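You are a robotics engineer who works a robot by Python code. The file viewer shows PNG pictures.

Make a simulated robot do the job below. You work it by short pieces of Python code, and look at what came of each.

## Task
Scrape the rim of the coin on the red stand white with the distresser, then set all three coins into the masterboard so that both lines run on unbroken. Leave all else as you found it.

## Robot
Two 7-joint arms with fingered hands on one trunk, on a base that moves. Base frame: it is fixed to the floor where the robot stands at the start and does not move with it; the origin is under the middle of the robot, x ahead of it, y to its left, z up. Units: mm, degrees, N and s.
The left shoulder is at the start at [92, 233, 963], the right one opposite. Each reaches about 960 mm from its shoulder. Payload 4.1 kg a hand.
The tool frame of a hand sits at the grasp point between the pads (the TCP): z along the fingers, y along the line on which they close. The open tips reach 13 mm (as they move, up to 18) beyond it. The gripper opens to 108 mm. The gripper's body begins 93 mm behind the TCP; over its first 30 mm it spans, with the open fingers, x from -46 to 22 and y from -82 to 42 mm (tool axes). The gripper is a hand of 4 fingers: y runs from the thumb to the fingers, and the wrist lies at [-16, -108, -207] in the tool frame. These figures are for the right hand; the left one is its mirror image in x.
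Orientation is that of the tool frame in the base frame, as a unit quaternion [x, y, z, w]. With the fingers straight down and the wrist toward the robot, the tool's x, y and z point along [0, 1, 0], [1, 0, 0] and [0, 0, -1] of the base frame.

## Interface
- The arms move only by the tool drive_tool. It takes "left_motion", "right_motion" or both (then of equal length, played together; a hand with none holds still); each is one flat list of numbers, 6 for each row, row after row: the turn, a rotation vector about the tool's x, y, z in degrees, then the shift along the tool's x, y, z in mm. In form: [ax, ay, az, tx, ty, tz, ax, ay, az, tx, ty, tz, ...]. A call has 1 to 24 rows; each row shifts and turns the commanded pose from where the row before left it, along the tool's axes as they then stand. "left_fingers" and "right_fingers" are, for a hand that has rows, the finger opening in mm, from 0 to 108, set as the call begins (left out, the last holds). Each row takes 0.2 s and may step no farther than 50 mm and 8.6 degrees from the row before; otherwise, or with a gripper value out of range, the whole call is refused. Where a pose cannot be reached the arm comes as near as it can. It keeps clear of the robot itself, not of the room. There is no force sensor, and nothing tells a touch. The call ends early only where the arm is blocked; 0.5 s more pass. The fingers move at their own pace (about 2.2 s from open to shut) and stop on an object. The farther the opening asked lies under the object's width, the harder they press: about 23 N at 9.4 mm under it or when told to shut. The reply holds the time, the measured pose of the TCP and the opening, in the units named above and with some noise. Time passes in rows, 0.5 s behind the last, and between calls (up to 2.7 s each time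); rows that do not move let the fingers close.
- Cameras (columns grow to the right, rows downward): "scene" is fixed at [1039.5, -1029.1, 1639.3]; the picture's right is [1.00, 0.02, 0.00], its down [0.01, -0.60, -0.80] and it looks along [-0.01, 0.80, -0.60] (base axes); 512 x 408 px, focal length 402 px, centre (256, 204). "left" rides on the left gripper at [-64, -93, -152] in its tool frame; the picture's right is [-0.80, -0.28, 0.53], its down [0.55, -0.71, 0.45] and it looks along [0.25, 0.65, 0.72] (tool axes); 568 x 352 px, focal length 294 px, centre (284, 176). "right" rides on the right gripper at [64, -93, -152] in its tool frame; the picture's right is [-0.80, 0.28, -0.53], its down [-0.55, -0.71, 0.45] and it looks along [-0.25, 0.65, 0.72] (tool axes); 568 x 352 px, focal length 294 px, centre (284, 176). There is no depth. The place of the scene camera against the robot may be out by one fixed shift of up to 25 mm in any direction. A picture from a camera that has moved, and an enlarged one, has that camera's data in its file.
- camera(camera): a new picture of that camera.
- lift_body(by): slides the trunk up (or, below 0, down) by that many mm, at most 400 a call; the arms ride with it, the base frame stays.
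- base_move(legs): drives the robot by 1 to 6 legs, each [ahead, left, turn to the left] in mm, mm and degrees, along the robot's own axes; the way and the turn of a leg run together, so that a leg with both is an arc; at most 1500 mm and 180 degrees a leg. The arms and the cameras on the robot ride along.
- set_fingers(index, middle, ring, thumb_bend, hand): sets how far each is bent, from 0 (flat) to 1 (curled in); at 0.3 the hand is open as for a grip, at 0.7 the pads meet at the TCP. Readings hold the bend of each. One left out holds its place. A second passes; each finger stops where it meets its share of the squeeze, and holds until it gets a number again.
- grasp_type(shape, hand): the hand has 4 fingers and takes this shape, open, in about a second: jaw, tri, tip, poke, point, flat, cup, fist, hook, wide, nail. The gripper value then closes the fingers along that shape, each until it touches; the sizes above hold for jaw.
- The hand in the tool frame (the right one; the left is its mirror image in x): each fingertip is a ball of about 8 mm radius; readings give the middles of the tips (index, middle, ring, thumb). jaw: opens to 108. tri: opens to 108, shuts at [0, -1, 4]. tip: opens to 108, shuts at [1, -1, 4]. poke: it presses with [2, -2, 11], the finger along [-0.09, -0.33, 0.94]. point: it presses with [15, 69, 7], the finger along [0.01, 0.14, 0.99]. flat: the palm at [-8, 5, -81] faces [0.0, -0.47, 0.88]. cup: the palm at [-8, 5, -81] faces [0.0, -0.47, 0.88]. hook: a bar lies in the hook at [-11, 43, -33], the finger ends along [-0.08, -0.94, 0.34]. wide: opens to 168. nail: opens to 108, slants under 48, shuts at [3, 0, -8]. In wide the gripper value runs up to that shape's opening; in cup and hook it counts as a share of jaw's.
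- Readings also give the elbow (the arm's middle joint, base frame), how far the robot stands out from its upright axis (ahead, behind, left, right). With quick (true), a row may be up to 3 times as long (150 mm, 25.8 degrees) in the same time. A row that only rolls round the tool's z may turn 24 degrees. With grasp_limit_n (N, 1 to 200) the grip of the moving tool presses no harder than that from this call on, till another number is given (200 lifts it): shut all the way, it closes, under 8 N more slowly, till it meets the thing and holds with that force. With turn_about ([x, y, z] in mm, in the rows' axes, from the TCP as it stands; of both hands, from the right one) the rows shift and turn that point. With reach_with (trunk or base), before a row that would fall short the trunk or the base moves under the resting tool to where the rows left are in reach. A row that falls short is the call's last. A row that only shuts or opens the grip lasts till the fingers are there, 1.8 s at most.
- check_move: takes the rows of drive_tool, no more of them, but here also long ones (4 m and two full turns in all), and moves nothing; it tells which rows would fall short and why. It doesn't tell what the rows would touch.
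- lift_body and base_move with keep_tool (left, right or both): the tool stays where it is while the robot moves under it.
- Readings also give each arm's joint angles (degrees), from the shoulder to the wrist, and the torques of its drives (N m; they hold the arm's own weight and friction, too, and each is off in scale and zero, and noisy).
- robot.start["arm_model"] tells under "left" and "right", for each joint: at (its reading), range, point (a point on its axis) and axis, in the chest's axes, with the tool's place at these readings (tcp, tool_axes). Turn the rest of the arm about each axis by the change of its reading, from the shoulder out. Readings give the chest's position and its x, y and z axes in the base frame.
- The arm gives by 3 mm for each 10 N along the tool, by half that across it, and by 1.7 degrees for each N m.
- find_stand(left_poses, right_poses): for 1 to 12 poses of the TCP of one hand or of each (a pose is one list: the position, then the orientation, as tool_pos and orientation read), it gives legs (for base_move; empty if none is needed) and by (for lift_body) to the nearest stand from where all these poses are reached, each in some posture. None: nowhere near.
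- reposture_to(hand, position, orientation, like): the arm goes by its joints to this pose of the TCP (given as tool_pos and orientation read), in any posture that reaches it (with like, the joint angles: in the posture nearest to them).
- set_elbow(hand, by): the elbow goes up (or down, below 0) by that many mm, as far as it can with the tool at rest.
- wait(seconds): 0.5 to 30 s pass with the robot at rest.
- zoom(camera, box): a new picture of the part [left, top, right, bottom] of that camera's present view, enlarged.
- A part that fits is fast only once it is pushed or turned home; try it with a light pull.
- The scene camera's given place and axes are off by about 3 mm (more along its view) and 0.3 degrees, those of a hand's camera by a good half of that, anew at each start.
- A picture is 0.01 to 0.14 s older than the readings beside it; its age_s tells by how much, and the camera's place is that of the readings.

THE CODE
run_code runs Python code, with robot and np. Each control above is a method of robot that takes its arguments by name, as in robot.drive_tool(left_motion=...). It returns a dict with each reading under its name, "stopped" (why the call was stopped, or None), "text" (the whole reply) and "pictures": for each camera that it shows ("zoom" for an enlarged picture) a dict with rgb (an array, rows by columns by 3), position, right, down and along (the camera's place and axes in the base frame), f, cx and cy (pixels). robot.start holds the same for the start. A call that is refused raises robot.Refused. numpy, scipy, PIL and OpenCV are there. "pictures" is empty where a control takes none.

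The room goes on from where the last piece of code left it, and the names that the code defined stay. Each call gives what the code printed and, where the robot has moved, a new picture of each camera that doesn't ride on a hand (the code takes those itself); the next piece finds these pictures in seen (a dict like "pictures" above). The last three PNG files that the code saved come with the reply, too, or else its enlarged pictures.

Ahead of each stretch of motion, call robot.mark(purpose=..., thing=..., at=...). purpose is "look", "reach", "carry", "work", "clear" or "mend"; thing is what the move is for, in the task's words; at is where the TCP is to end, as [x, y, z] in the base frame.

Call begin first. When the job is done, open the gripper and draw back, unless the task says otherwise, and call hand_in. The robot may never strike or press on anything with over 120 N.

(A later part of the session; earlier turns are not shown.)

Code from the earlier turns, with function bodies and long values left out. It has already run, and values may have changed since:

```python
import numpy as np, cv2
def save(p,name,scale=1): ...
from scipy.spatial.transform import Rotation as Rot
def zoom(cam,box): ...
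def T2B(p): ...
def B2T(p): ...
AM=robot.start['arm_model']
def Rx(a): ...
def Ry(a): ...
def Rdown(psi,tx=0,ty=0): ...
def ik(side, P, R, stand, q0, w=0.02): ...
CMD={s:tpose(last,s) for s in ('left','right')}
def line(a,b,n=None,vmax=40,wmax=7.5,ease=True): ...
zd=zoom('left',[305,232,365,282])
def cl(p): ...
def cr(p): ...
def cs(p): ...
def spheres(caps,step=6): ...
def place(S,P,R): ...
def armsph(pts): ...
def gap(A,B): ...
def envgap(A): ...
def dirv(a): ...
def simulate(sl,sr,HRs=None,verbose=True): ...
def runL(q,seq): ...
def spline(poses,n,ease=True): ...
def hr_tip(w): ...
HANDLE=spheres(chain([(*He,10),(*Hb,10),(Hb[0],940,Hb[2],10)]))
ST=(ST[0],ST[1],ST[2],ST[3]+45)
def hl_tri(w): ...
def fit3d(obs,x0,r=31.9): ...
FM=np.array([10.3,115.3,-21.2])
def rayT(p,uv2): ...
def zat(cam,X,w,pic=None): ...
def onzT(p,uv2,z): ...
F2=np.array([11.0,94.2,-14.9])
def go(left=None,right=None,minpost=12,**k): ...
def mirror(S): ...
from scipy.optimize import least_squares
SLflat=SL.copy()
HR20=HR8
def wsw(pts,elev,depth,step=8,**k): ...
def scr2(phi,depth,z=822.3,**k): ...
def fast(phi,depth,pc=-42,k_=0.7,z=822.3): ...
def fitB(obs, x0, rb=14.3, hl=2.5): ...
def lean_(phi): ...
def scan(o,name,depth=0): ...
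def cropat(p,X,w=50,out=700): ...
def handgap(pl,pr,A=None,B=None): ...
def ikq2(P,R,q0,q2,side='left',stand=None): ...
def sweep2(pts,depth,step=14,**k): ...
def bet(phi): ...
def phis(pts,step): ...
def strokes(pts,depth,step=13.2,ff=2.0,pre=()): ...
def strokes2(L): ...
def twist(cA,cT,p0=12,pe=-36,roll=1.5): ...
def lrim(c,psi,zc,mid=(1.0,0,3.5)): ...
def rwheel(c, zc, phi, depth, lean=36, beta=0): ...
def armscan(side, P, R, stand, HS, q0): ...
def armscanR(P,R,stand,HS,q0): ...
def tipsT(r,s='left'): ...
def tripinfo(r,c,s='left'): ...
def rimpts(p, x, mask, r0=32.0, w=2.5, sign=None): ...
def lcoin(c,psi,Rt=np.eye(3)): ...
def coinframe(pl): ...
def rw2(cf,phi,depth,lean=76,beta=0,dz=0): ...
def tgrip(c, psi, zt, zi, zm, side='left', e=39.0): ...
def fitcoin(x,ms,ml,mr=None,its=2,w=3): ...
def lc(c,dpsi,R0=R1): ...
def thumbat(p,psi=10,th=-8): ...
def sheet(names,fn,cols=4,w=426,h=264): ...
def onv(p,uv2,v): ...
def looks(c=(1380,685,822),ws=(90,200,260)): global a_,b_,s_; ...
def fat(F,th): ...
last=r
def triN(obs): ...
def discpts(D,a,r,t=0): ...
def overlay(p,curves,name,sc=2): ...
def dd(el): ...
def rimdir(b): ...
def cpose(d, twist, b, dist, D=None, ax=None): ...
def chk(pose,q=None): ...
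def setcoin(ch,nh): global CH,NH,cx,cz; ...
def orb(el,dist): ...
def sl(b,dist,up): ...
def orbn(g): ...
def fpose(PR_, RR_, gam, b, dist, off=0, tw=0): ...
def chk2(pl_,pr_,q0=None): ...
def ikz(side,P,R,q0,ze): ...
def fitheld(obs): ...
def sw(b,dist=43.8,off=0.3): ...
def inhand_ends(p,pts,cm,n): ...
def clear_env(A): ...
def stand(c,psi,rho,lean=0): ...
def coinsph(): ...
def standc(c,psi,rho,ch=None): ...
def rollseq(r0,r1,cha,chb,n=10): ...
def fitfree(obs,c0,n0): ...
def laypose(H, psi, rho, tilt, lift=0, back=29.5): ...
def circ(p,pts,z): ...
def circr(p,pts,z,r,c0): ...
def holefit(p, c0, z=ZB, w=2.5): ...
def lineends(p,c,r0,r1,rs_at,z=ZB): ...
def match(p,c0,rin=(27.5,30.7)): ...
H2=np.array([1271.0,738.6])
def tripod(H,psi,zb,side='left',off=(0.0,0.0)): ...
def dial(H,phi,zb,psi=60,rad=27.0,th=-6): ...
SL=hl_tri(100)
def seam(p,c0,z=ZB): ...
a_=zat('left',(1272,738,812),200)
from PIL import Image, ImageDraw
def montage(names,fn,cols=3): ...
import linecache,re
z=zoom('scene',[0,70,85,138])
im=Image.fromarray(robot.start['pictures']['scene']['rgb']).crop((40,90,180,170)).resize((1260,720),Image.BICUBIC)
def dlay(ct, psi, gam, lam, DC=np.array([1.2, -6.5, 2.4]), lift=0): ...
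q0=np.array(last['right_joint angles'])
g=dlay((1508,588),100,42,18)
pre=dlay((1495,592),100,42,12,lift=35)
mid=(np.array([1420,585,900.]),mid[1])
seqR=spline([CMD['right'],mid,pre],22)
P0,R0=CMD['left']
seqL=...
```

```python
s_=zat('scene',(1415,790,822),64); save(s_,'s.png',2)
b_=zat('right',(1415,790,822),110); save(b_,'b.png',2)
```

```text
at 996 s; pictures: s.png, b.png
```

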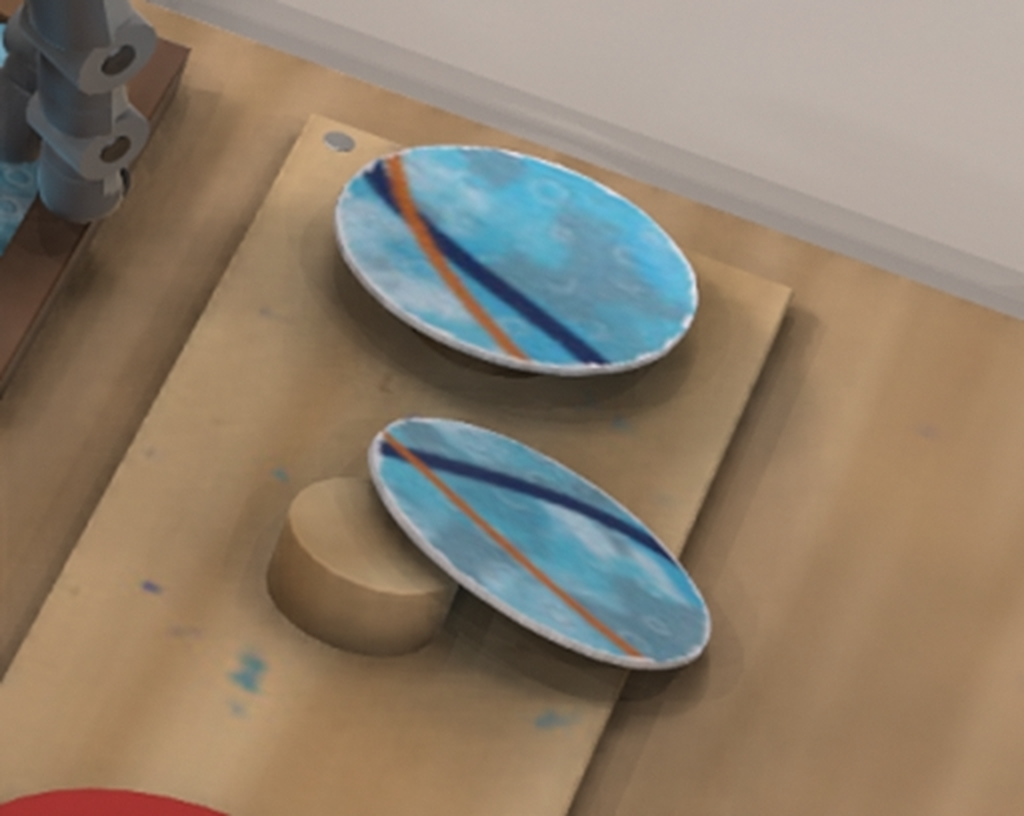

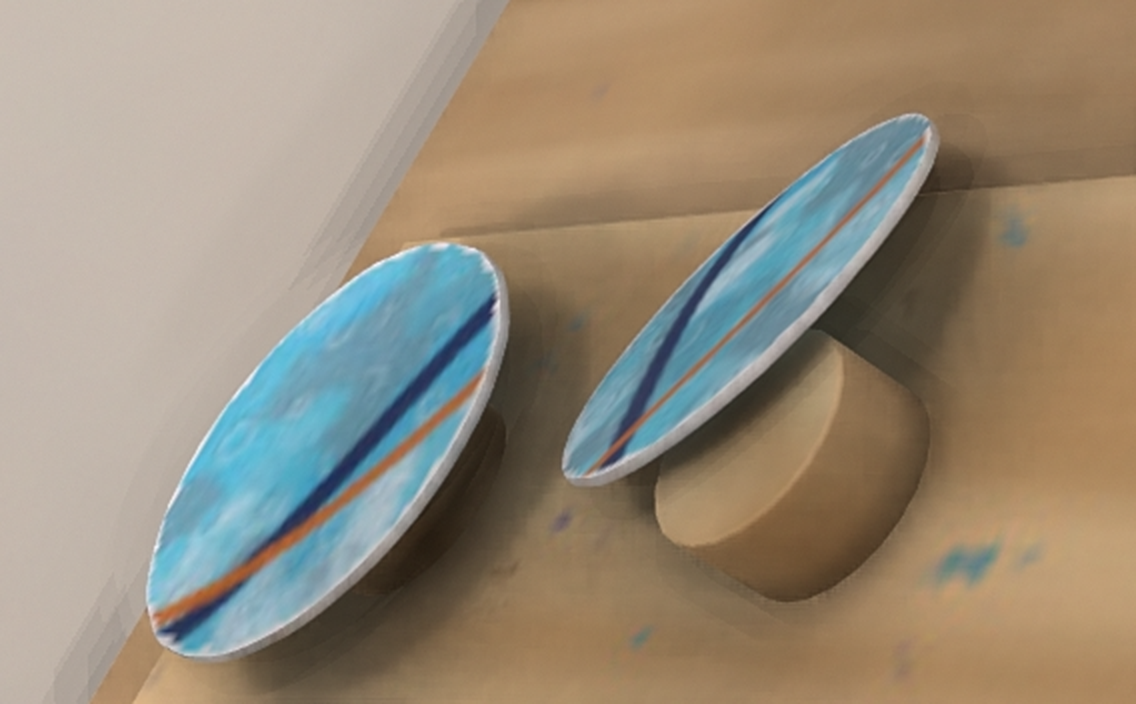

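```python
ptsS=[(374,450),(390,425),(430,418),(500,433),(580,475),(660,539),(706,605),(700,647),(660,663),(590,646),(500,598),(420,533),(384,487)]
ptsR=[(564,468),(578,430),(640,338),(720,250),(800,178),(870,130),(912,113),(929,126),(915,175),(850,266),(760,360),(680,425),(610,470),(580,477)]
x2,R2=fit3d([(cs(s_),ptsS),(cr(b_),ptsR)],[1425,757,821,-12,20],r=32.05)
def endsT(p,pts,c,R_):
    o=B2T(p['position']); n=R_[:,2]; out=[]
    for uv in pts:
        d=rayT(p,uv); X=o+d*((c-o)@n)/(d@n); h=R_.T@(X-c); out.append((round(float(np.degrees(np.arctan2(h[1],h[0]))%360),1),round(float(np.hypot(*h[:2])),1)))
    return out
print('coin2 orange, blue (scene)',endsT(cs(s_),[(383,434),(643,661),(378,446),(676,558)],x2[:3],R2))
print('coin2 (right)',endsT(cr(b_),[(588,476),(925,138),(605,470),(773,203)],x2[:3],R2))
p1S=[(337,215),(360,172),(440,146),(540,157),(630,199),(694,275),(680,333),(600,367),(500,358),(410,317),(352,262)]
p1R=[(148,600),(165,510),(240,385),(340,285),(430,243),(485,257),(497,310),(470,400),(400,510),(300,605),(210,648),(162,638)]
x1,R1_=fit3d([(cs(s_),p1S),(cr(b_),p1R)],[1402,833,823,0,0],r=32.05)
print('coin1 orange, blue (scene)',endsT(cs(s_),[(392,156),(522,362),(373,164),(603,367)],x1[:3],R1_))
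print('coin1 (right)',endsT(cr(b_),[(155,622),(481,376),(166,640),(496,303)],x1[:3],R1_))
```

```text
centre [1425.34  761.63  819.62] normal [0.23 0.24 0.94] tilt 19.5 res 1.27 low [1446.04  783.64  808.93] high [1404.63  739.63  830.31]
coin2 orange, blue (scene) [(176.7, 31.1), (315.0, 31.9), (187.1, 31.2), (45.9, 31.9)]
coin2 (right) [(173.0, 30.8), (313.6, 30.1), (182.4, 30.6), (46.6, 31.7)]
centre [1401.8   827.85  827.41] normal [0.01 0.03 1.  ] tilt 1.7 res 1.67 low [1407.77  859.32  826.46] high [1395.82  796.37  828.35]
coin1 orange, blue (scene) [(149.9, 30.9), (285.5, 32.8), (159.5, 31.0), (311.4, 32.1)]
coin1 (right) [(150.5, 31.2), (283.2, 32.0), (161.8, 31.2), (307.1, 31.0)]
at 996 s; pictures: none, as the robot has not moved
```

```python
qL0=np.array(last['left_joint angles']); qR0=np.array(last['right_joint angles'])
SRtri=mirror(hl_tri(90))
keys={'c1':(np.array([1415,838,828.]),Rdown(20)),'c2':(np.array([1420,765,828.]),Rdown(90)),'h1':(np.array([1250,816,845.]),Rdown(0)@Rx(12)),'h3':(np.array([1293,660,845.]),Rdown(172)@Rx(12))}
KR={}
for k,g in keys.items():
    best=None
    for qs in ([60,20,-100,90,0,-60,40],[40,30,-70,100,0,-60,100],[80,20,-120,80,0,-40,0],[70,0,-90,70,0,-90,-20]):
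        q,e,p=ik('right',*g,ST,np.array(qs,float))
        print(k,q.round(),round(e,1),p[3].round())
        if best is None or e<best[1]-0.5: best=(q,e,p)
    KR[k]=np.vstack([place(SRtri,*g),armsph(best[2])])
res=[]
for u in (1060,1100,1140):
  for v in (620,680,740,790):
    for z in (780,860,920):
      for psi in (10,40,70):
        for th in (-40,-20,0):
            g=(np.array([u,v,z],float),Rdown(psi)@Rx(th)); H_=place(SL,*g)
            if clear_env(H_)<25 or envgap(H_)[0]<30: continue
            o=runL(qL0,line(CMD['left'],g,n=5)); 
            if o[:,7].max()>0 or o[:,-2:].min()<65 or o[-1,3]>140 or abs(o[-1,5])>110: continue
            q,e,p=ik('left',*g,ST,o[-1,:7].astype(float)); A=np.vstack([H_,armsph(p)])
            res.append((u,v,z,psi,th,o[:,-2:].min(),*[round(gap(A,KR[k])) for k in keys],*o[-1,8:11]))
res=np.array(res); print(len(res)); print(res[np.argsort(-res[:,6:10].min(1))][:25])
```

```text
c1 [  85.  -19. -123.   21.   85.  -49.   84.] 3.8 [1182.  480. 1134.]
c1 [  85.  -19. -122.   21.   84.  -49.   84.] 3.8 [1183.  480. 1134.]
c1 [  85.  -20. -124.   21.   86.  -49.   84.] 3.8 [1182.  481. 1134.]
c1 [  85.  -20. -123.   21.   85.  -49.   84.] 3.8 [1182.  480. 1133.]
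c2 [ 66.   9. -65.  59.  67. -48.  -5.] 0.0 [1320.  337. 1082.]
c2 [ 64.   8. -61.  58.  64. -50.  -7.] 0.0 [1314.  338. 1074.]
c2 [ 70.  11. -75.  60.  74. -42.  -2.] 0.0 [1333.  337. 1108.]
c2 [ 58.   0. -42.  56.  50. -60. -16.] 0.0 [1276.  354. 1036.]
h1 [ 67. -21. -62.  47.  27. -93. 101.] 0.0 [1169.  460. 1073.]
h1 [ 67. -20. -63.  47.  28. -93. 102.] 0.0 [1172.  459. 1075.]
h1 [ 68. -20. -63.  47.  29. -93. 102.] 0.0 [1173.  459. 1075.]
h1 [ 64. -23. -56.  44.  19. -94.  97.] 0.0 [1154.  462. 1065.]
h3 [ 63.  10. -60.  78.  84. -89. -72.] 0.0 [1322.  325. 1072.]
h3 [ 60.   8. -55.  77.  79. -94. -73.] 0.0 [1308.  327. 1053.]
h3 [ 70.  13. -70.  78.  94. -80. -72.] 0.0 [1342.  327. 1116.]
h3 [  56.    3.  -46.   77.   70. -101.  -75.] 0.0 [1282.  335. 1025.]
45
[[1060  680  780   40  -40   90  230  270  131  119  643  769  945]
 [1060  680  780   70  -20  116  160  273  116  133  706  696  881]
 [1060  620  780   40  -40  115  229  270  175  115  667  741  915]
 [1060  680  860   40  -40   80  174  239  113  114  640  779  955]
 [1060  680  780   40  -20   98  217  266  120  111  636  761  943]
 [1060  620  860   40  -40  111  167  239  111  110  673  748  918]
 [1060  680  780   40    0  101  174  256  115  107  665  758  927]
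 [1060  620  780   40  -20  114  211  266  161  105  663  735  914]
 [1060  620  780   40    0  112  153  258  113  101  688  729  902]
 [1060  740  780   70  -20  112  175  268   99  145  686  725  900]
 [1060  740  780   40  -40   69  227  282   97  139  623  790  974]
 [1060  790  780   70  -20  109  184  258   94  129  671  745  916]
 [1060  790  860   70  -40   92  177  267   91  151  689  767  924]
 [1060  740  780   40  -20   80  222  278   86  136  615  779  970]
 [1060  740  780   40    0   77  190  267   81  133  646  782  954]
 [1060  790  780   70    0  108  149  230   81  122  683  740  909]
 [1060  740  780   70    0  111  143  233   79  124  693  719  895]
 [1060  790  780   40  -20   70  222  284   77  167  601  789  989]
 [1060  680  780   70    0  115  129  248   76  129  709  690  878]
 [1100  680  860   40  -40   82  144  201   93   75  678  777  935]
 [1100  680  780   40  -20   99  190  232   95   74  675  760  924]
 [1060  790  860   70  -20   99  135  244   73  146  692  760  918]
 [1060  620  920   40  -40  109  128  227   66  123  694  747  910]
 [1100  740  780   40  -40   71  199  250   65  106  654  788  954]
 [1100  740  780   70  -20  111  146  232   62  108  727  724  889]]
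at 996 s; pictures: none, as the robot has not moved
```

```python
SRflat=mirror(SLflat)
def rflat(H,psi,z=819.0,th=0,roll=0,mid=np.array([-10.,114,-21])):
    R_=Rdown(psi)@Rx(th)@Ry(roll); return np.r_[H[:2],z]-R_@mid,R_
for k,g in {'t2a':rflat(H2,55),'t2b':rflat(H2,85),'t3':rflat([1270,660],70)}.items():
    q,e,p=ik('right',*g,ST,np.array([40,30,-70,100,0,-60,60.])); print(k,q.round(),round(e,1),p[3].round()); KR[k]=np.vstack([place(SRflat,*g),armsph(p)])
P0,R0=CMD['left']
for park in [(np.array([1060,760,850.]),Rdown(70)@Rx(-25)),(np.array([1050,780,850.]),Rdown(65)@Rx(-25)),(np.array([1060,790,870.]),Rdown(65)@Rx(-35)),(np.array([1040,770,830.]),Rdown(65)@Rx(-25))]:
    seqL=[(P0+[0,0,4],R0)]+spline([(P0+[0,0,4],R0),(P0+[-12,0,28],R0@Rx(-3)),(np.array([1170,770,868.]),Rdown(64)@Rx(-20)),park],15)
    o=runL(qL0,seqL); q,e,p=ik('left',*park,ST,o[-1,:7].astype(float)); A=np.vstack([place(SL,*park),armsph(p)])
    print(park[0],o[-1],o[:,-2:].min(),{k:round(gap(A,KR[k])) for k in KR},[round(clear_env(place(SL,*a))) for a in seqL[::3]], round(gap(place(SL,*park),HANDLE)))
```

```text
t2a [ 39.  11. -76. 107.   7. -84.  65.] 0.0 [1249.  236.  938.]
t2b [ 51.  27. -80. 109.  30. -56.  42.] 0.0 [1341.  186. 1021.]
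t3 [ 39.  30. -79. 122.  13. -71.  56.] 0.0 [1307.  129.  975.]
[1060.  760.  850.] [  -2   38  -54  133  -44 -109   89    0  699  749  909  110  173] 95 {'c1': 147, 'c2': 257, 'h1': 87, 'h3': 154, 't2a': -19, 't2b': 82, 't3': 73} [-1, 21, 29, 65, 96, 127] 119
[1050.  780.  850.] [  -6   44  -52  135  -42 -101   90    0  665  770  936   89  160] 89 {'c1': 168, 'c2': 276, 'h1': 93, 'h3': 172, 't2a': 3, 't2b': 113, 't3': 106} [-1, 21, 30, 67, 100, 132] 101
[1060.  790.  870.] [  -4   45  -55  132  -51 -101   93    0  674  780  939   79  160] 79 {'c1': 170, 'c2': 275, 'h1': 88, 'h3': 167, 't2a': 1, 't2b': 109, 't3': 100} [-1, 21, 31, 70, 108, 133] 88
[1040.  770.  830.] [ -8  44 -54 133 -44 -99  93   0 653 762 936  97 175] 93 {'c1': 187, 'c2': 291, 'h1': 102, 'h3': 179, 't2a': 18, 't2b': 119, 't3': 106} [-1, 21, 33, 69, 102, 123] 121
at 996 s; pictures: none, as the robot has not moved
```

```python
P0,R0=CMD['left']; PARK=(np.array([1048,775,846.]),Rdown(65)@Rx(-25))
seqL=[(P0+[0,0,3],R0)]+spline([(P0+[0,0,3],R0),(P0+[-12,0,28],R0@Rx(-3)),(np.array([1170,770,868.]),Rdown(64)@Rx(-20)),PARK],21)
pre=dlay((1500,590),100,42,12,lift=35)
mid=line(CMD['right'],pre,n=2,ease=False)[0]; mid=(np.array([1415,585,900.]),mid[1])
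seqR=spline([CMD['right'],mid,pre],24)
print(max(np.degrees(Rot.from_matrix(p[1].T@q[1]).magnitude()) for p,q in zip([CMD['right']]+seqR,seqR)))
print([round(clear_env(place(HR20,*a))) for a in seqR[::2]])
robot.mark(purpose='carry',thing='distresser, back to its place',at=list(T2B(dlay((1508,588),100,42,18)[0])))
r=go(left=seqL[:13],right=seqR[:13],mingap=50)
print(r['right_fingertips'])
looks((1272,738,815),(60,400,300))
```

```text
7.597637640453447
[56, 63, 73, 80, 76, 73, 72, 69, 65, 60, 50, 41]
least gap hands 107.0 right to wall/poster 150.0 42.0 right elbow z 967.0
left elbow at end [791 766 905] least gap to wall/handle 93 95 ik err 0
{'time': 999.4, 'stopped': None}
left T [1159.62  769.81  864.8 ] psi 64.4 z [ 15.   31.2 -93.8] w 101.8 q [  10.   32.  -48.  128.  -30. -107.   81.] elbow [789. 759. 903.]
right T [1420.76  590.6   901.  ] psi 57.7 z [ 11.   25.  -96.2] w 3.3 q [ 68.  47. -94. 111.   8. -44.  89.] elbow [1403.  114. 1161.]
left err [ 0.58 -0.87 -2.98] [-0.21  0.09  0.3 ]
right err [-1.59  3.32  1.8 ] [-0.27  0.21 -0.26]
[[3.2, 0.8, 1.2], [-9.7, -1.5, -63.4], [-26.5, -3.5, -70.5], [0.5, -15.6, 4.1]]
at 999 s; pictures: scene, s.png, b.png, a.png
```

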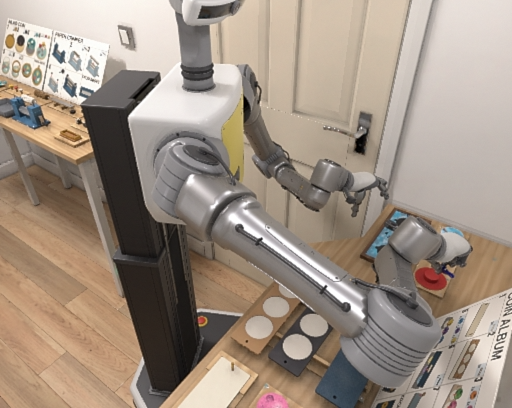

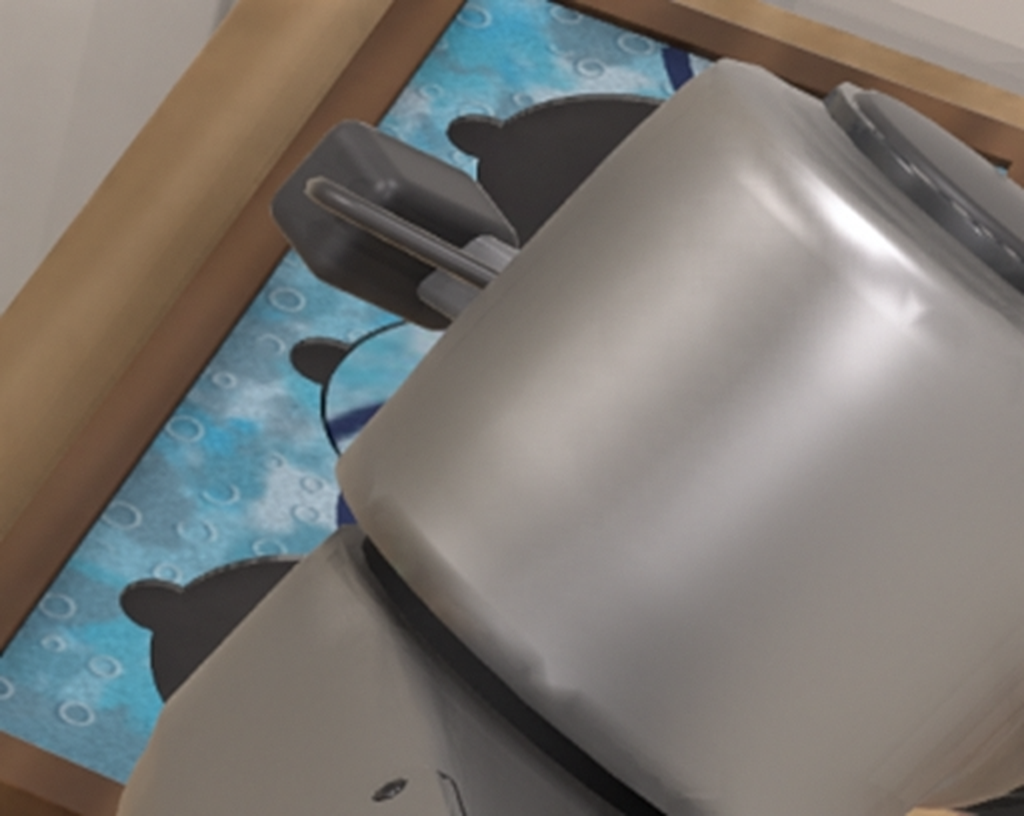

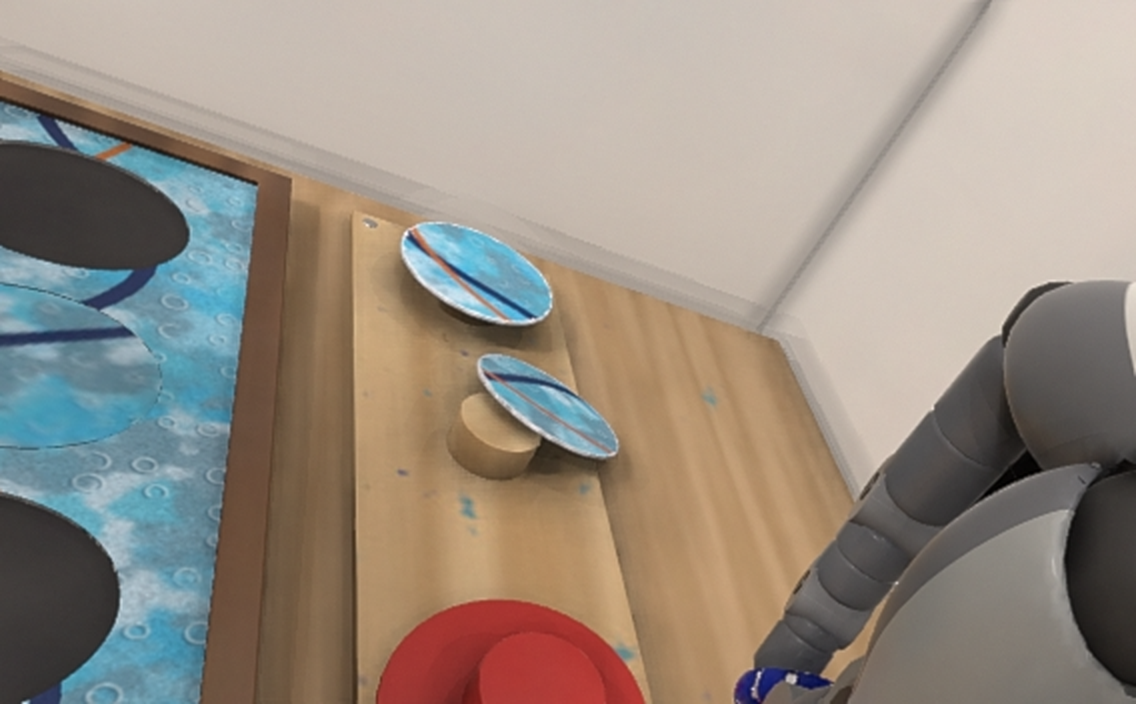

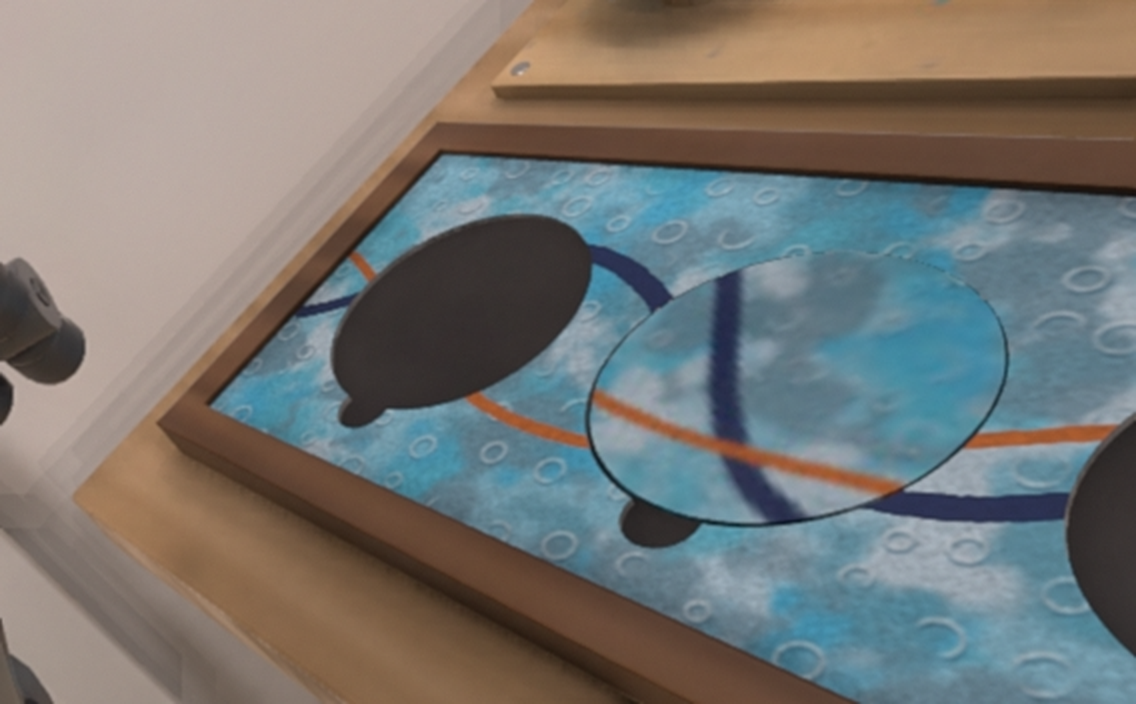

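```python
hA=match(cl(a_),H2); VL1=zat('left',(1271,816,811),130); VL3=zat('left',(1270,660,811),170); VL2=a_
VR12=zat('right',(1415,790,822),150)
near=dlay((1506,588),100,42,17,lift=5)
sr=seqR[13:-2]+spline([seqR[-3],pre,near],6)
r=go(left=seqL[13:],right=sr,mingap=50)
print(r['right_fingertips'])
looks((1506,592,815),(70,160,120))
```

```text
hole [1270.   735.8   31.5] 101 coin {'orange': [113.9, 241.7], 'blue': [45.6, 214.7]} board {'orange': [137.4, 263.9], 'blue': [68.9, 236.9]}
least gap hands 159.0 right to wall/poster 100.0 77.0 right elbow z 1177.0
left elbow at end [662 763 932] least gap to wall/handle 95 127 ik err 0
{'time': 1003.7, 'stopped': None}
left T [1046.2   774.36  844.2 ] psi 64.9 z [ 17.6  38.1 -90.8] w 101.8 q [-12.  37. -46. 134. -46. -95.  84.] elbow [647. 718. 917.]
right T [1504.84  597.66  821.3 ] psi 99.8 z [ 70.1 -10.1 -70.6] w 3.3 q [  88.   29. -126.   89.   18.  -35.   46.] elbow [1390.  266. 1239.]
left err [-1.8  -0.64 -1.8 ] [-0.13  0.16 -0.01]
right err [1.19 0.43 0.61] [-0.2  -0.39 -0.07]
[[3.2, 0.8, 1.2], [-9.7, -1.5, -63.4], [-26.5, -3.5, -70.5], [0.5, -15.6, 4.1]]
at 1004 s; pictures: scene, s.png, b.png, a.png
```

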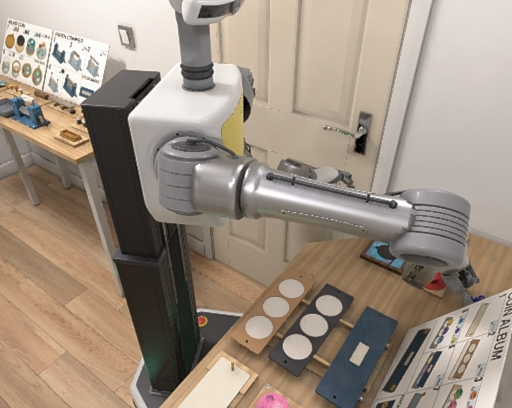

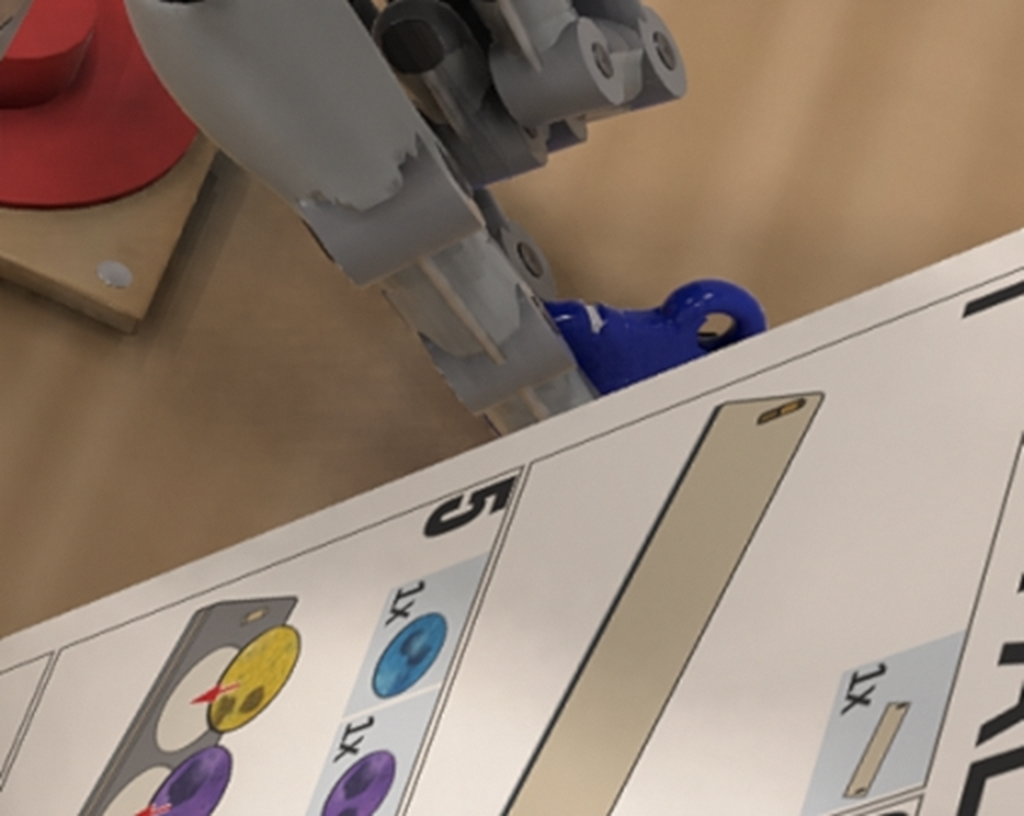

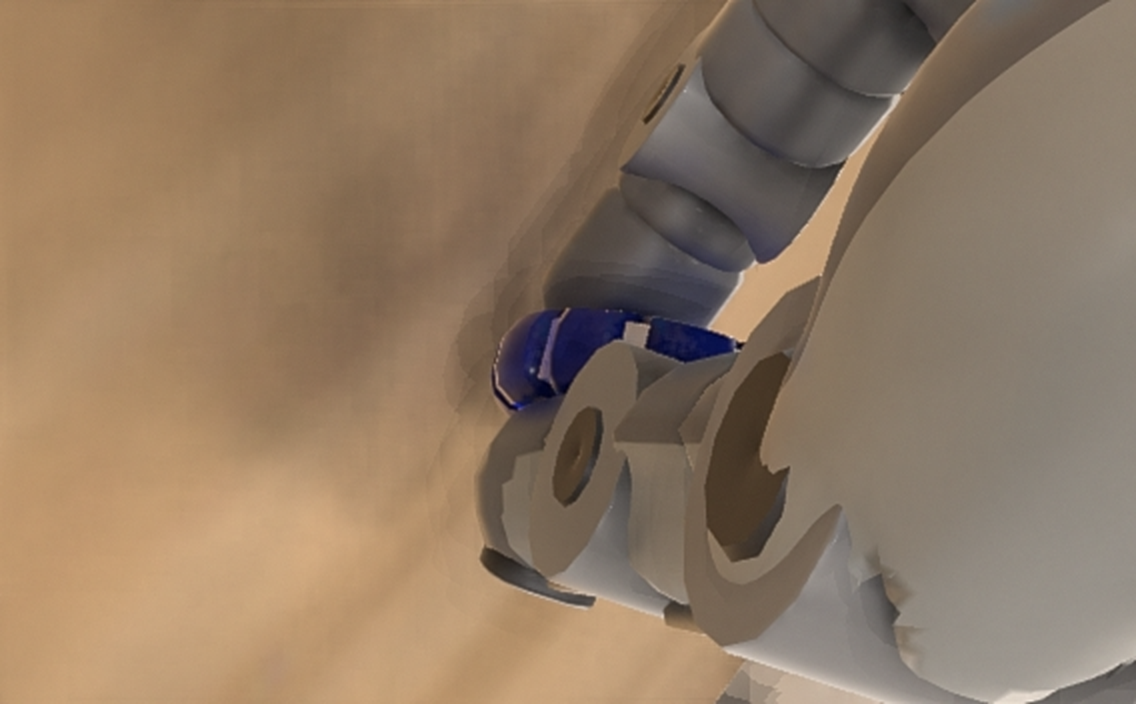

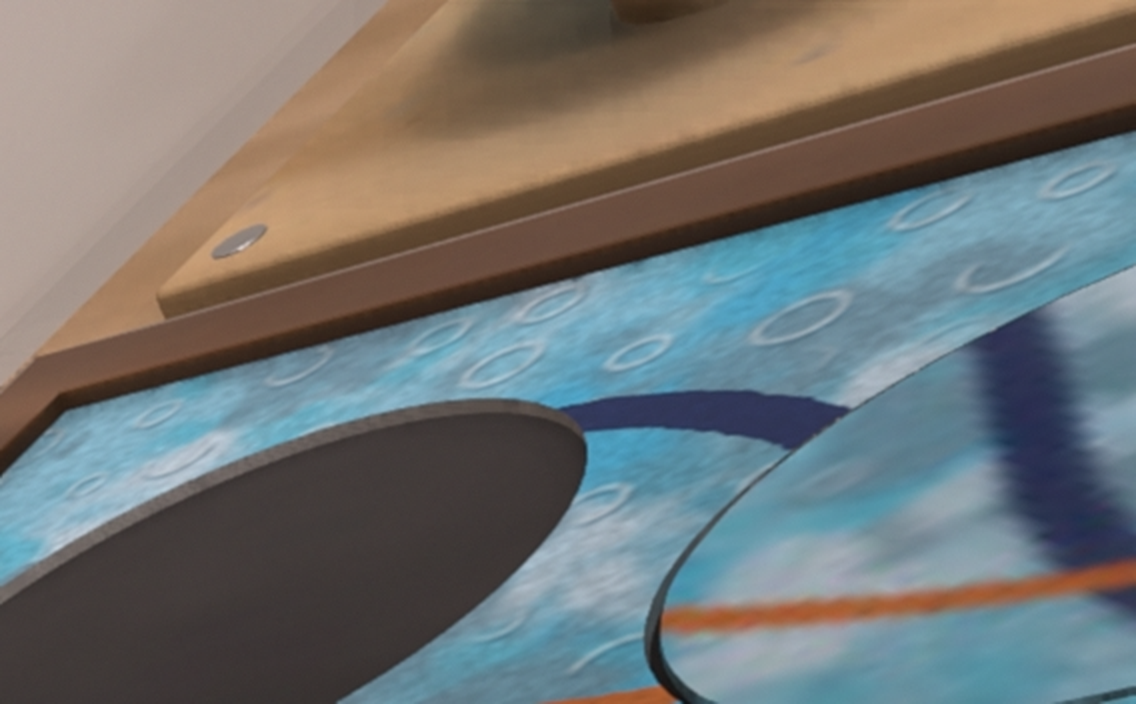

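```python
g=dlay((1506,588),100,42,17,lift=0.2)
r=go(right=line(CMD['right'],g,n=2),quiet=True)
yy=dirv(100); Z=np.array([0,0,1.])
seq=[(g[0]+yy*d+Z*h,g[1]) for d,h in [(1.5,1.5),(6,3.5),(11,6),(16,8.5),(20,11),(22,17),(22,26),(20,36)]]
robot.mark(purpose='clear',thing='distresser',at=list(T2B(seq[-1][0])))
r=go(right=seq,rf=54)
looks((1508,603,804),(70,200,560))
```

```text
least gap hands 279.0 right to wall/poster 100.0 75.0 right elbow z 1230.0
right err [1.97 0.36 0.21] [-0.2  -0.39 -0.07]
least gap hands 274.0 right to wall/poster 100.0 77.0 right elbow z 1232.0
{'time': 1006.7, 'stopped': None}
left T [1045.94  774.55  844.2 ] psi 64.9 z [ 17.6  38.1 -90.8] w 101.8 q [-12.  37. -46. 134. -46. -95.  84.] elbow [647. 718. 917.]
right T [1499.41  619.17  852.4 ] psi 99.8 z [ 70.1 -10.4 -70.6] w 52.4 q [  93.   27. -127.   90.   23.  -34.   46.] elbow [1387.  284. 1268.]
right err [-0.77  2.24  0.51] [-0.34 -0.34 -0.13]
at 1007 s; pictures: scene, s.png, b.png, a.png
```

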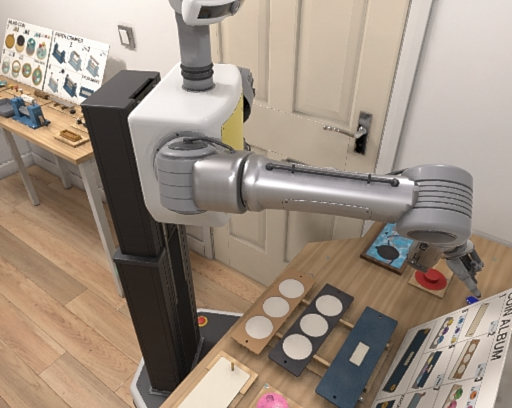

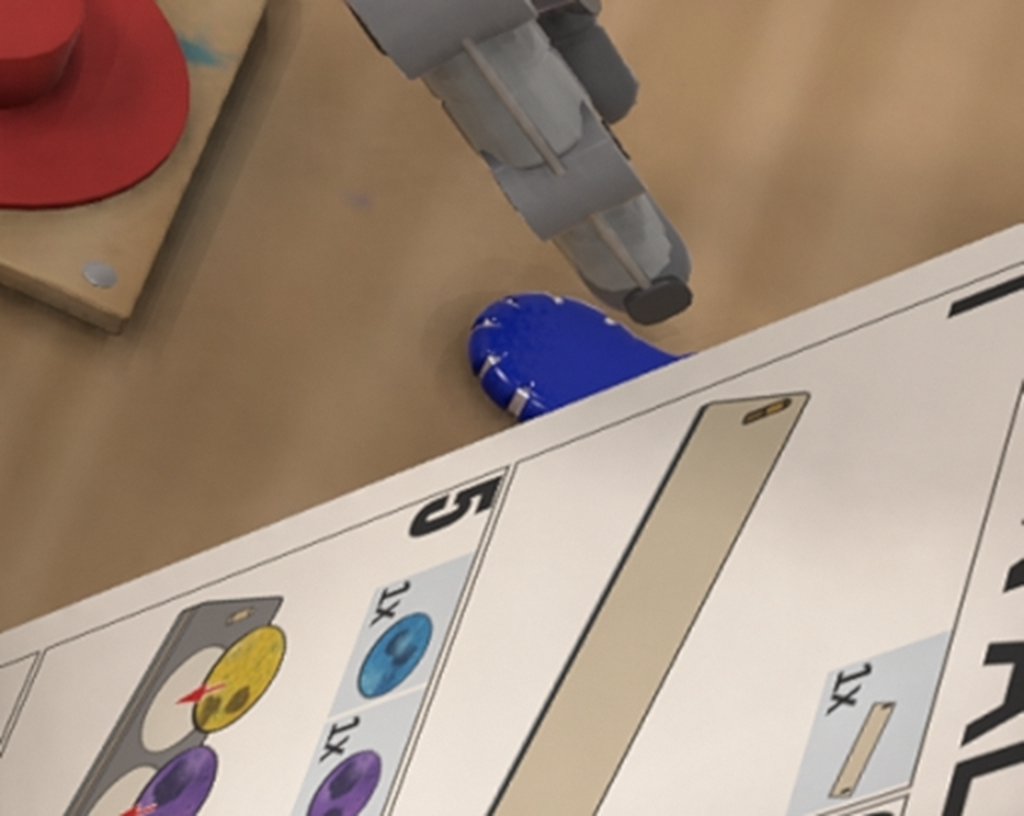

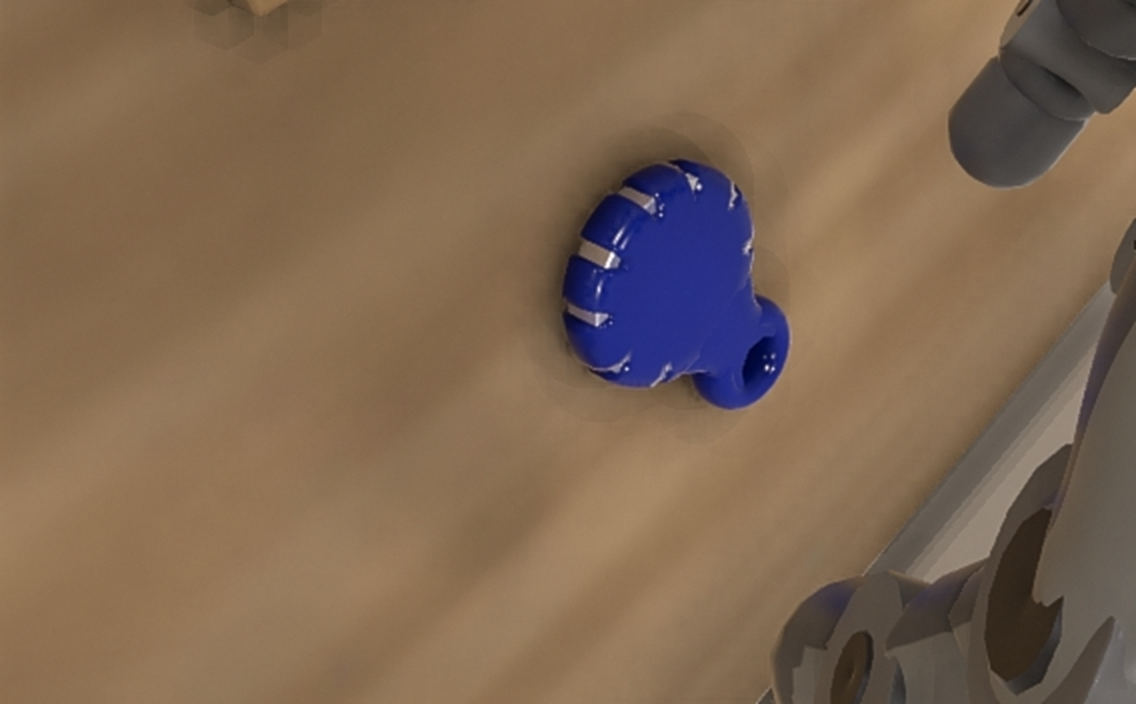

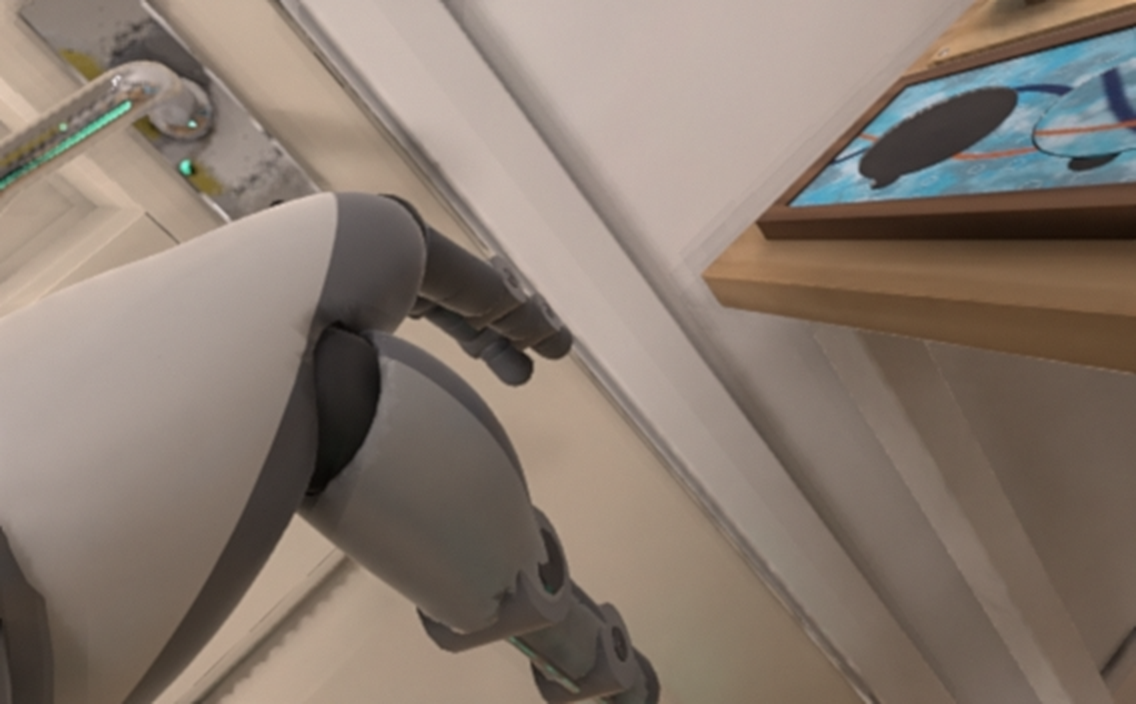

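```python
def dpose(p,top,eye,zt=806.6,ze=805.6):
    X=np.array([onzT(p,q,zt) for q in top]); s=least_squares(lambda x:np.linalg.norm(X[:,:2]-x[:2],axis=1)-x[2],np.r_[X[:,:2].mean(0),13]); E=onzT(p,eye,ze)
    d=E[:2]-s.x[:2]; print('disc',s.x.round(1),'eyelet',E.round(1),'dir',np.degrees(np.arctan2(d[1],d[0])).round(1),'len',np.linalg.norm(d).round(1)); return s.x[:2],E
DN,EN=dpose(cr(b_),[(696,187),(735,198),(750,248),(654,207),(614,263),(603,320),(626,365),(668,370)],(760,362))
dpose(cl(zd),[(2*243,2*132),(2*283,2*90),(2*340,2*80),(2*380,2*102),(2*403,2*153),(2*396,2*205),(2*358,2*251),(2*296,2*260)],(2*173,2*250));
```

```text
disc [1508.5  619.7   12.9] eyelet [1533.5  628.8  805.6] dir 19.9 len 26.6
disc [1518.7  602.5   13. ] eyelet [1534.2  622.1  805.6] dir 51.7 len 25.0
at 1007 s; pictures: none, as the robot has not moved
```

```python
print(last['right_fingertips']); THR=np.array(last['right_fingertips'][3]); HR54=spheres(hr_tip(54)); HR20=HR54
Cr=DN-6*dirv(20)[:2]
def nud(a,z,psi=100,lam=-10,rad=33.5):
    R_=dlay((0,0),psi,42,lam)[1]; return np.r_[Cr+rad*dirv(a)[:2],z]-R_@THR-[1.0,1.0,0.3],R_
seq=spline([CMD['right'],nud(-22,826,lam=-6),nud(-19,813)],7)+[nud(a,809) for a in (-16,-8,2,12,22,28)]+[nud(26,815),nud(24,828),nud(30,846)]
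print([round(clear_env(place(HR20,*a)),1) for a in seq]); print(max(np.degrees(Rot.from_matrix(p[1].T@q[1]).magnitude()) for p,q in zip([CMD['right']]+seq,seq)))
robot.mark(purpose='work',thing='distresser, turned back as it lay',at=list(T2B(nud(28,809)[0])))
r=go(right=seq)
looks((1515,628,804),(70,200,560))
```

```text
[[0.3, 34.8, 4.8], [-8.7, -3.9, -50.9], [-26.9, -7.8, -59.8], [-3.6, -34.8, 3.4]]
[np.float64(30.8), np.float64(31.0), np.float64(29.5), np.float64(26.5), np.float64(19.4), np.float64(10.5), np.float64(1.9), np.float64(-2.1), np.float64(-2.1), np.float64(-2.1), np.float64(-2.1), np.float64(-2.1), np.float64(-2.1), np.float64(3.9), np.float64(16.9), np.float64(34.9)]
4.883218480472008
least gap hands 285.0 right to wall/poster 76.0 13.0 right elbow z 1088.0
{'time': 1010.3, 'stopped': None}
left T [1046.    774.47  844.2 ] psi 64.9 z [ 17.6  38.1 -90.8] w 101.8 q [-12.  37. -46. 134. -46. -95.  84.] elbow [647. 723. 915.]
right T [1520.33  667.64  851.  ] psi 99.9 z [ 63.9  23.5 -73.2] w 54.5 q [ 68.  33. -98.  78. -12. -24.  57.] elbow [1390.  203. 1127.]
right err [ 0.32  1.37 -0.86] [-0.53 -0.16 -0.09]
at 1010 s; pictures: scene, s.png, b.png, a.png
```

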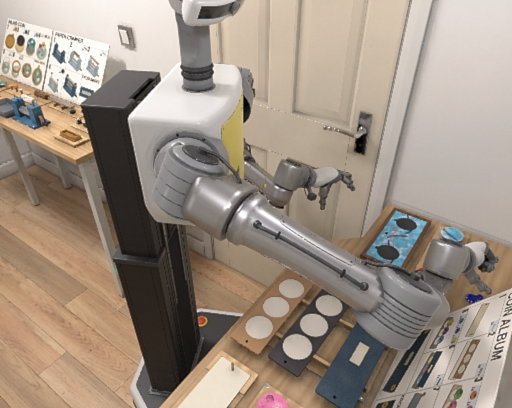

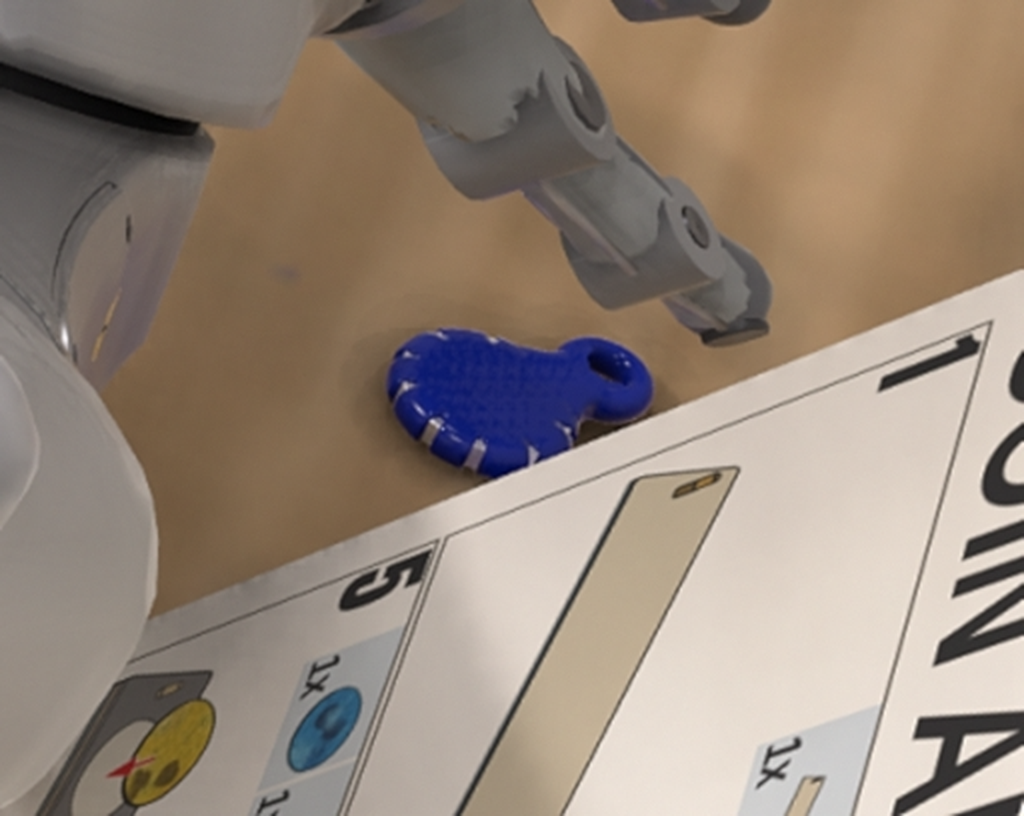

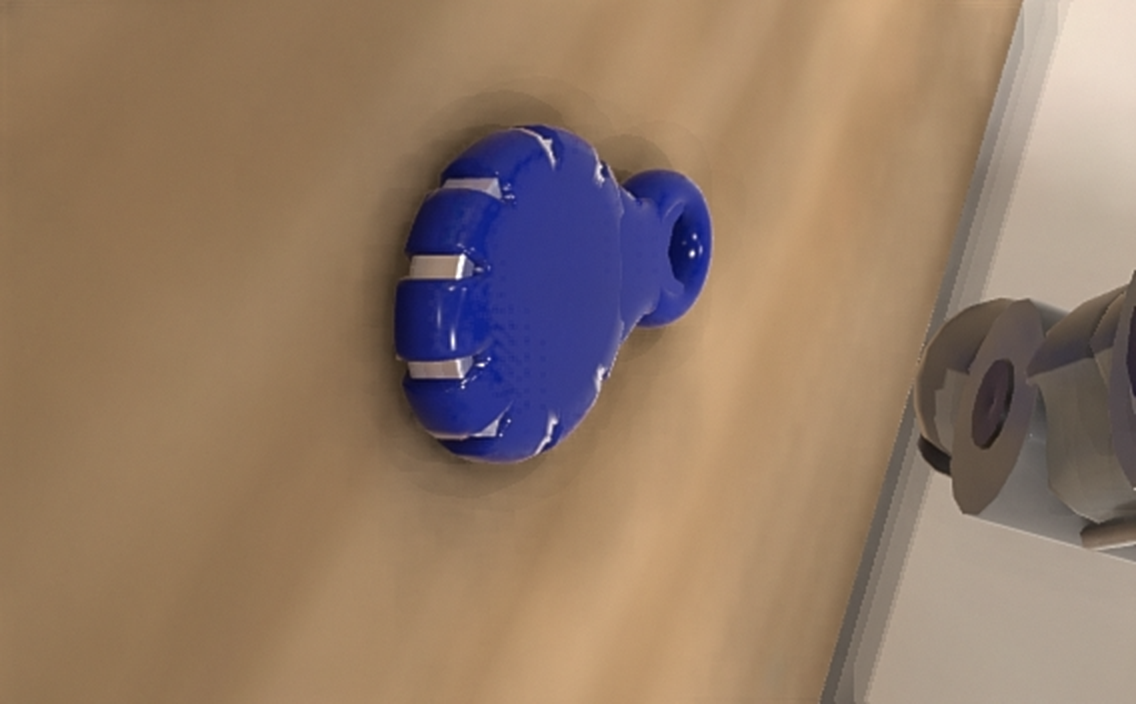

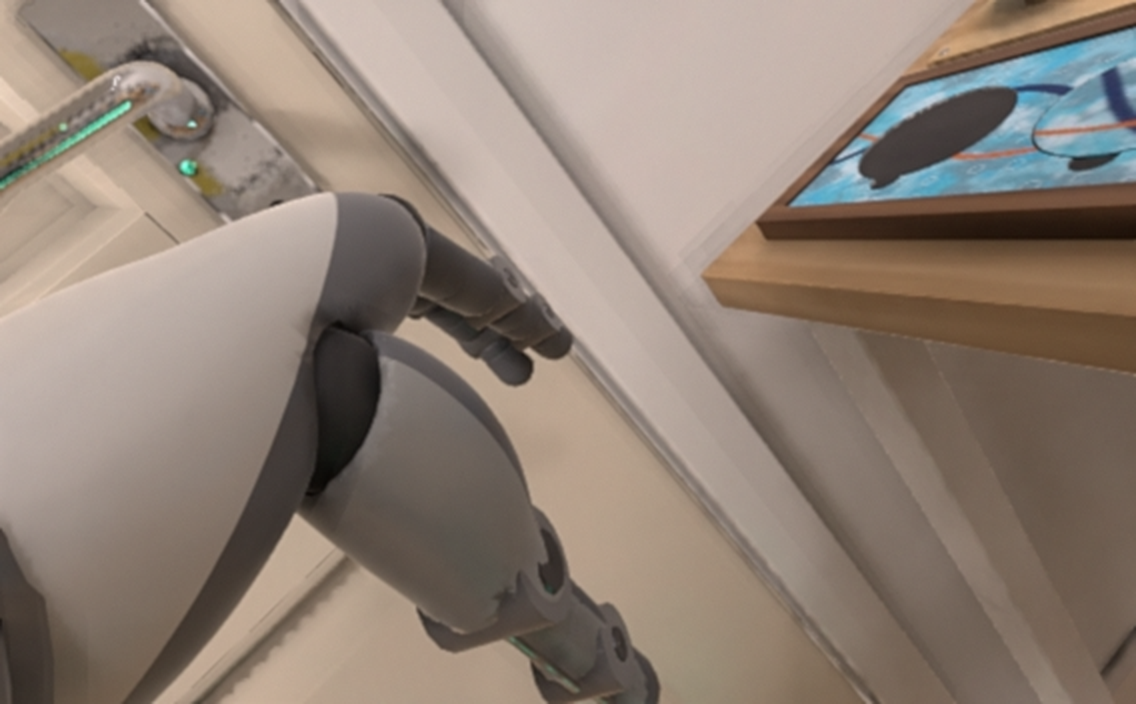

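```python
DN,EN=dpose(cr(b_),[(553,158),(601,175),(504,197),(474,268),(475,366),(503,421),(553,423),(603,376)],(687,247))
pn_=robot.camera(camera='scene')['pictures']['scene']
g0=cv2.cvtColor(robot.start['pictures']['scene']['rgb'],cv2.COLOR_RGB2GRAY).astype(np.float32); g1=cv2.cvtColor(pn_['rgb'],cv2.COLOR_RGB2GRAY).astype(np.float32)
for nm,(x0,y0,x1,y1) in {'poster':(450,330,510,400),'album':(232,295,300,355)}.items(): print(nm,cv2.phaseCorrelate(g0[y0:y1,x0:x1].copy(),g1[y0:y1,x0:x1].copy()))
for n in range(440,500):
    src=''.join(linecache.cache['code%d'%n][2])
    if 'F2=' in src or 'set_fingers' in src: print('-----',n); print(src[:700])
```

```text
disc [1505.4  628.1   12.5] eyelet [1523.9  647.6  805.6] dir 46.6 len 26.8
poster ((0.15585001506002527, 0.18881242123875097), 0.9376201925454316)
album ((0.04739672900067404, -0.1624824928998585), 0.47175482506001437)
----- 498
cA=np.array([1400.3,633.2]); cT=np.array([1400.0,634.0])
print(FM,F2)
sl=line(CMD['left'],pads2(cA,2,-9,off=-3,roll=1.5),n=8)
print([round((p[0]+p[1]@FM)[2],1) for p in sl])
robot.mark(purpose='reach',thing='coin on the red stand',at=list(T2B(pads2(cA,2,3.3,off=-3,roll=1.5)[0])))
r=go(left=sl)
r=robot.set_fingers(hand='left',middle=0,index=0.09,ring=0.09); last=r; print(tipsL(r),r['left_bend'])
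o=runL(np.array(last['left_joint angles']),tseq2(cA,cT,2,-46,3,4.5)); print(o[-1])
at 1010 s; pictures: none, as the robot has not moved
```

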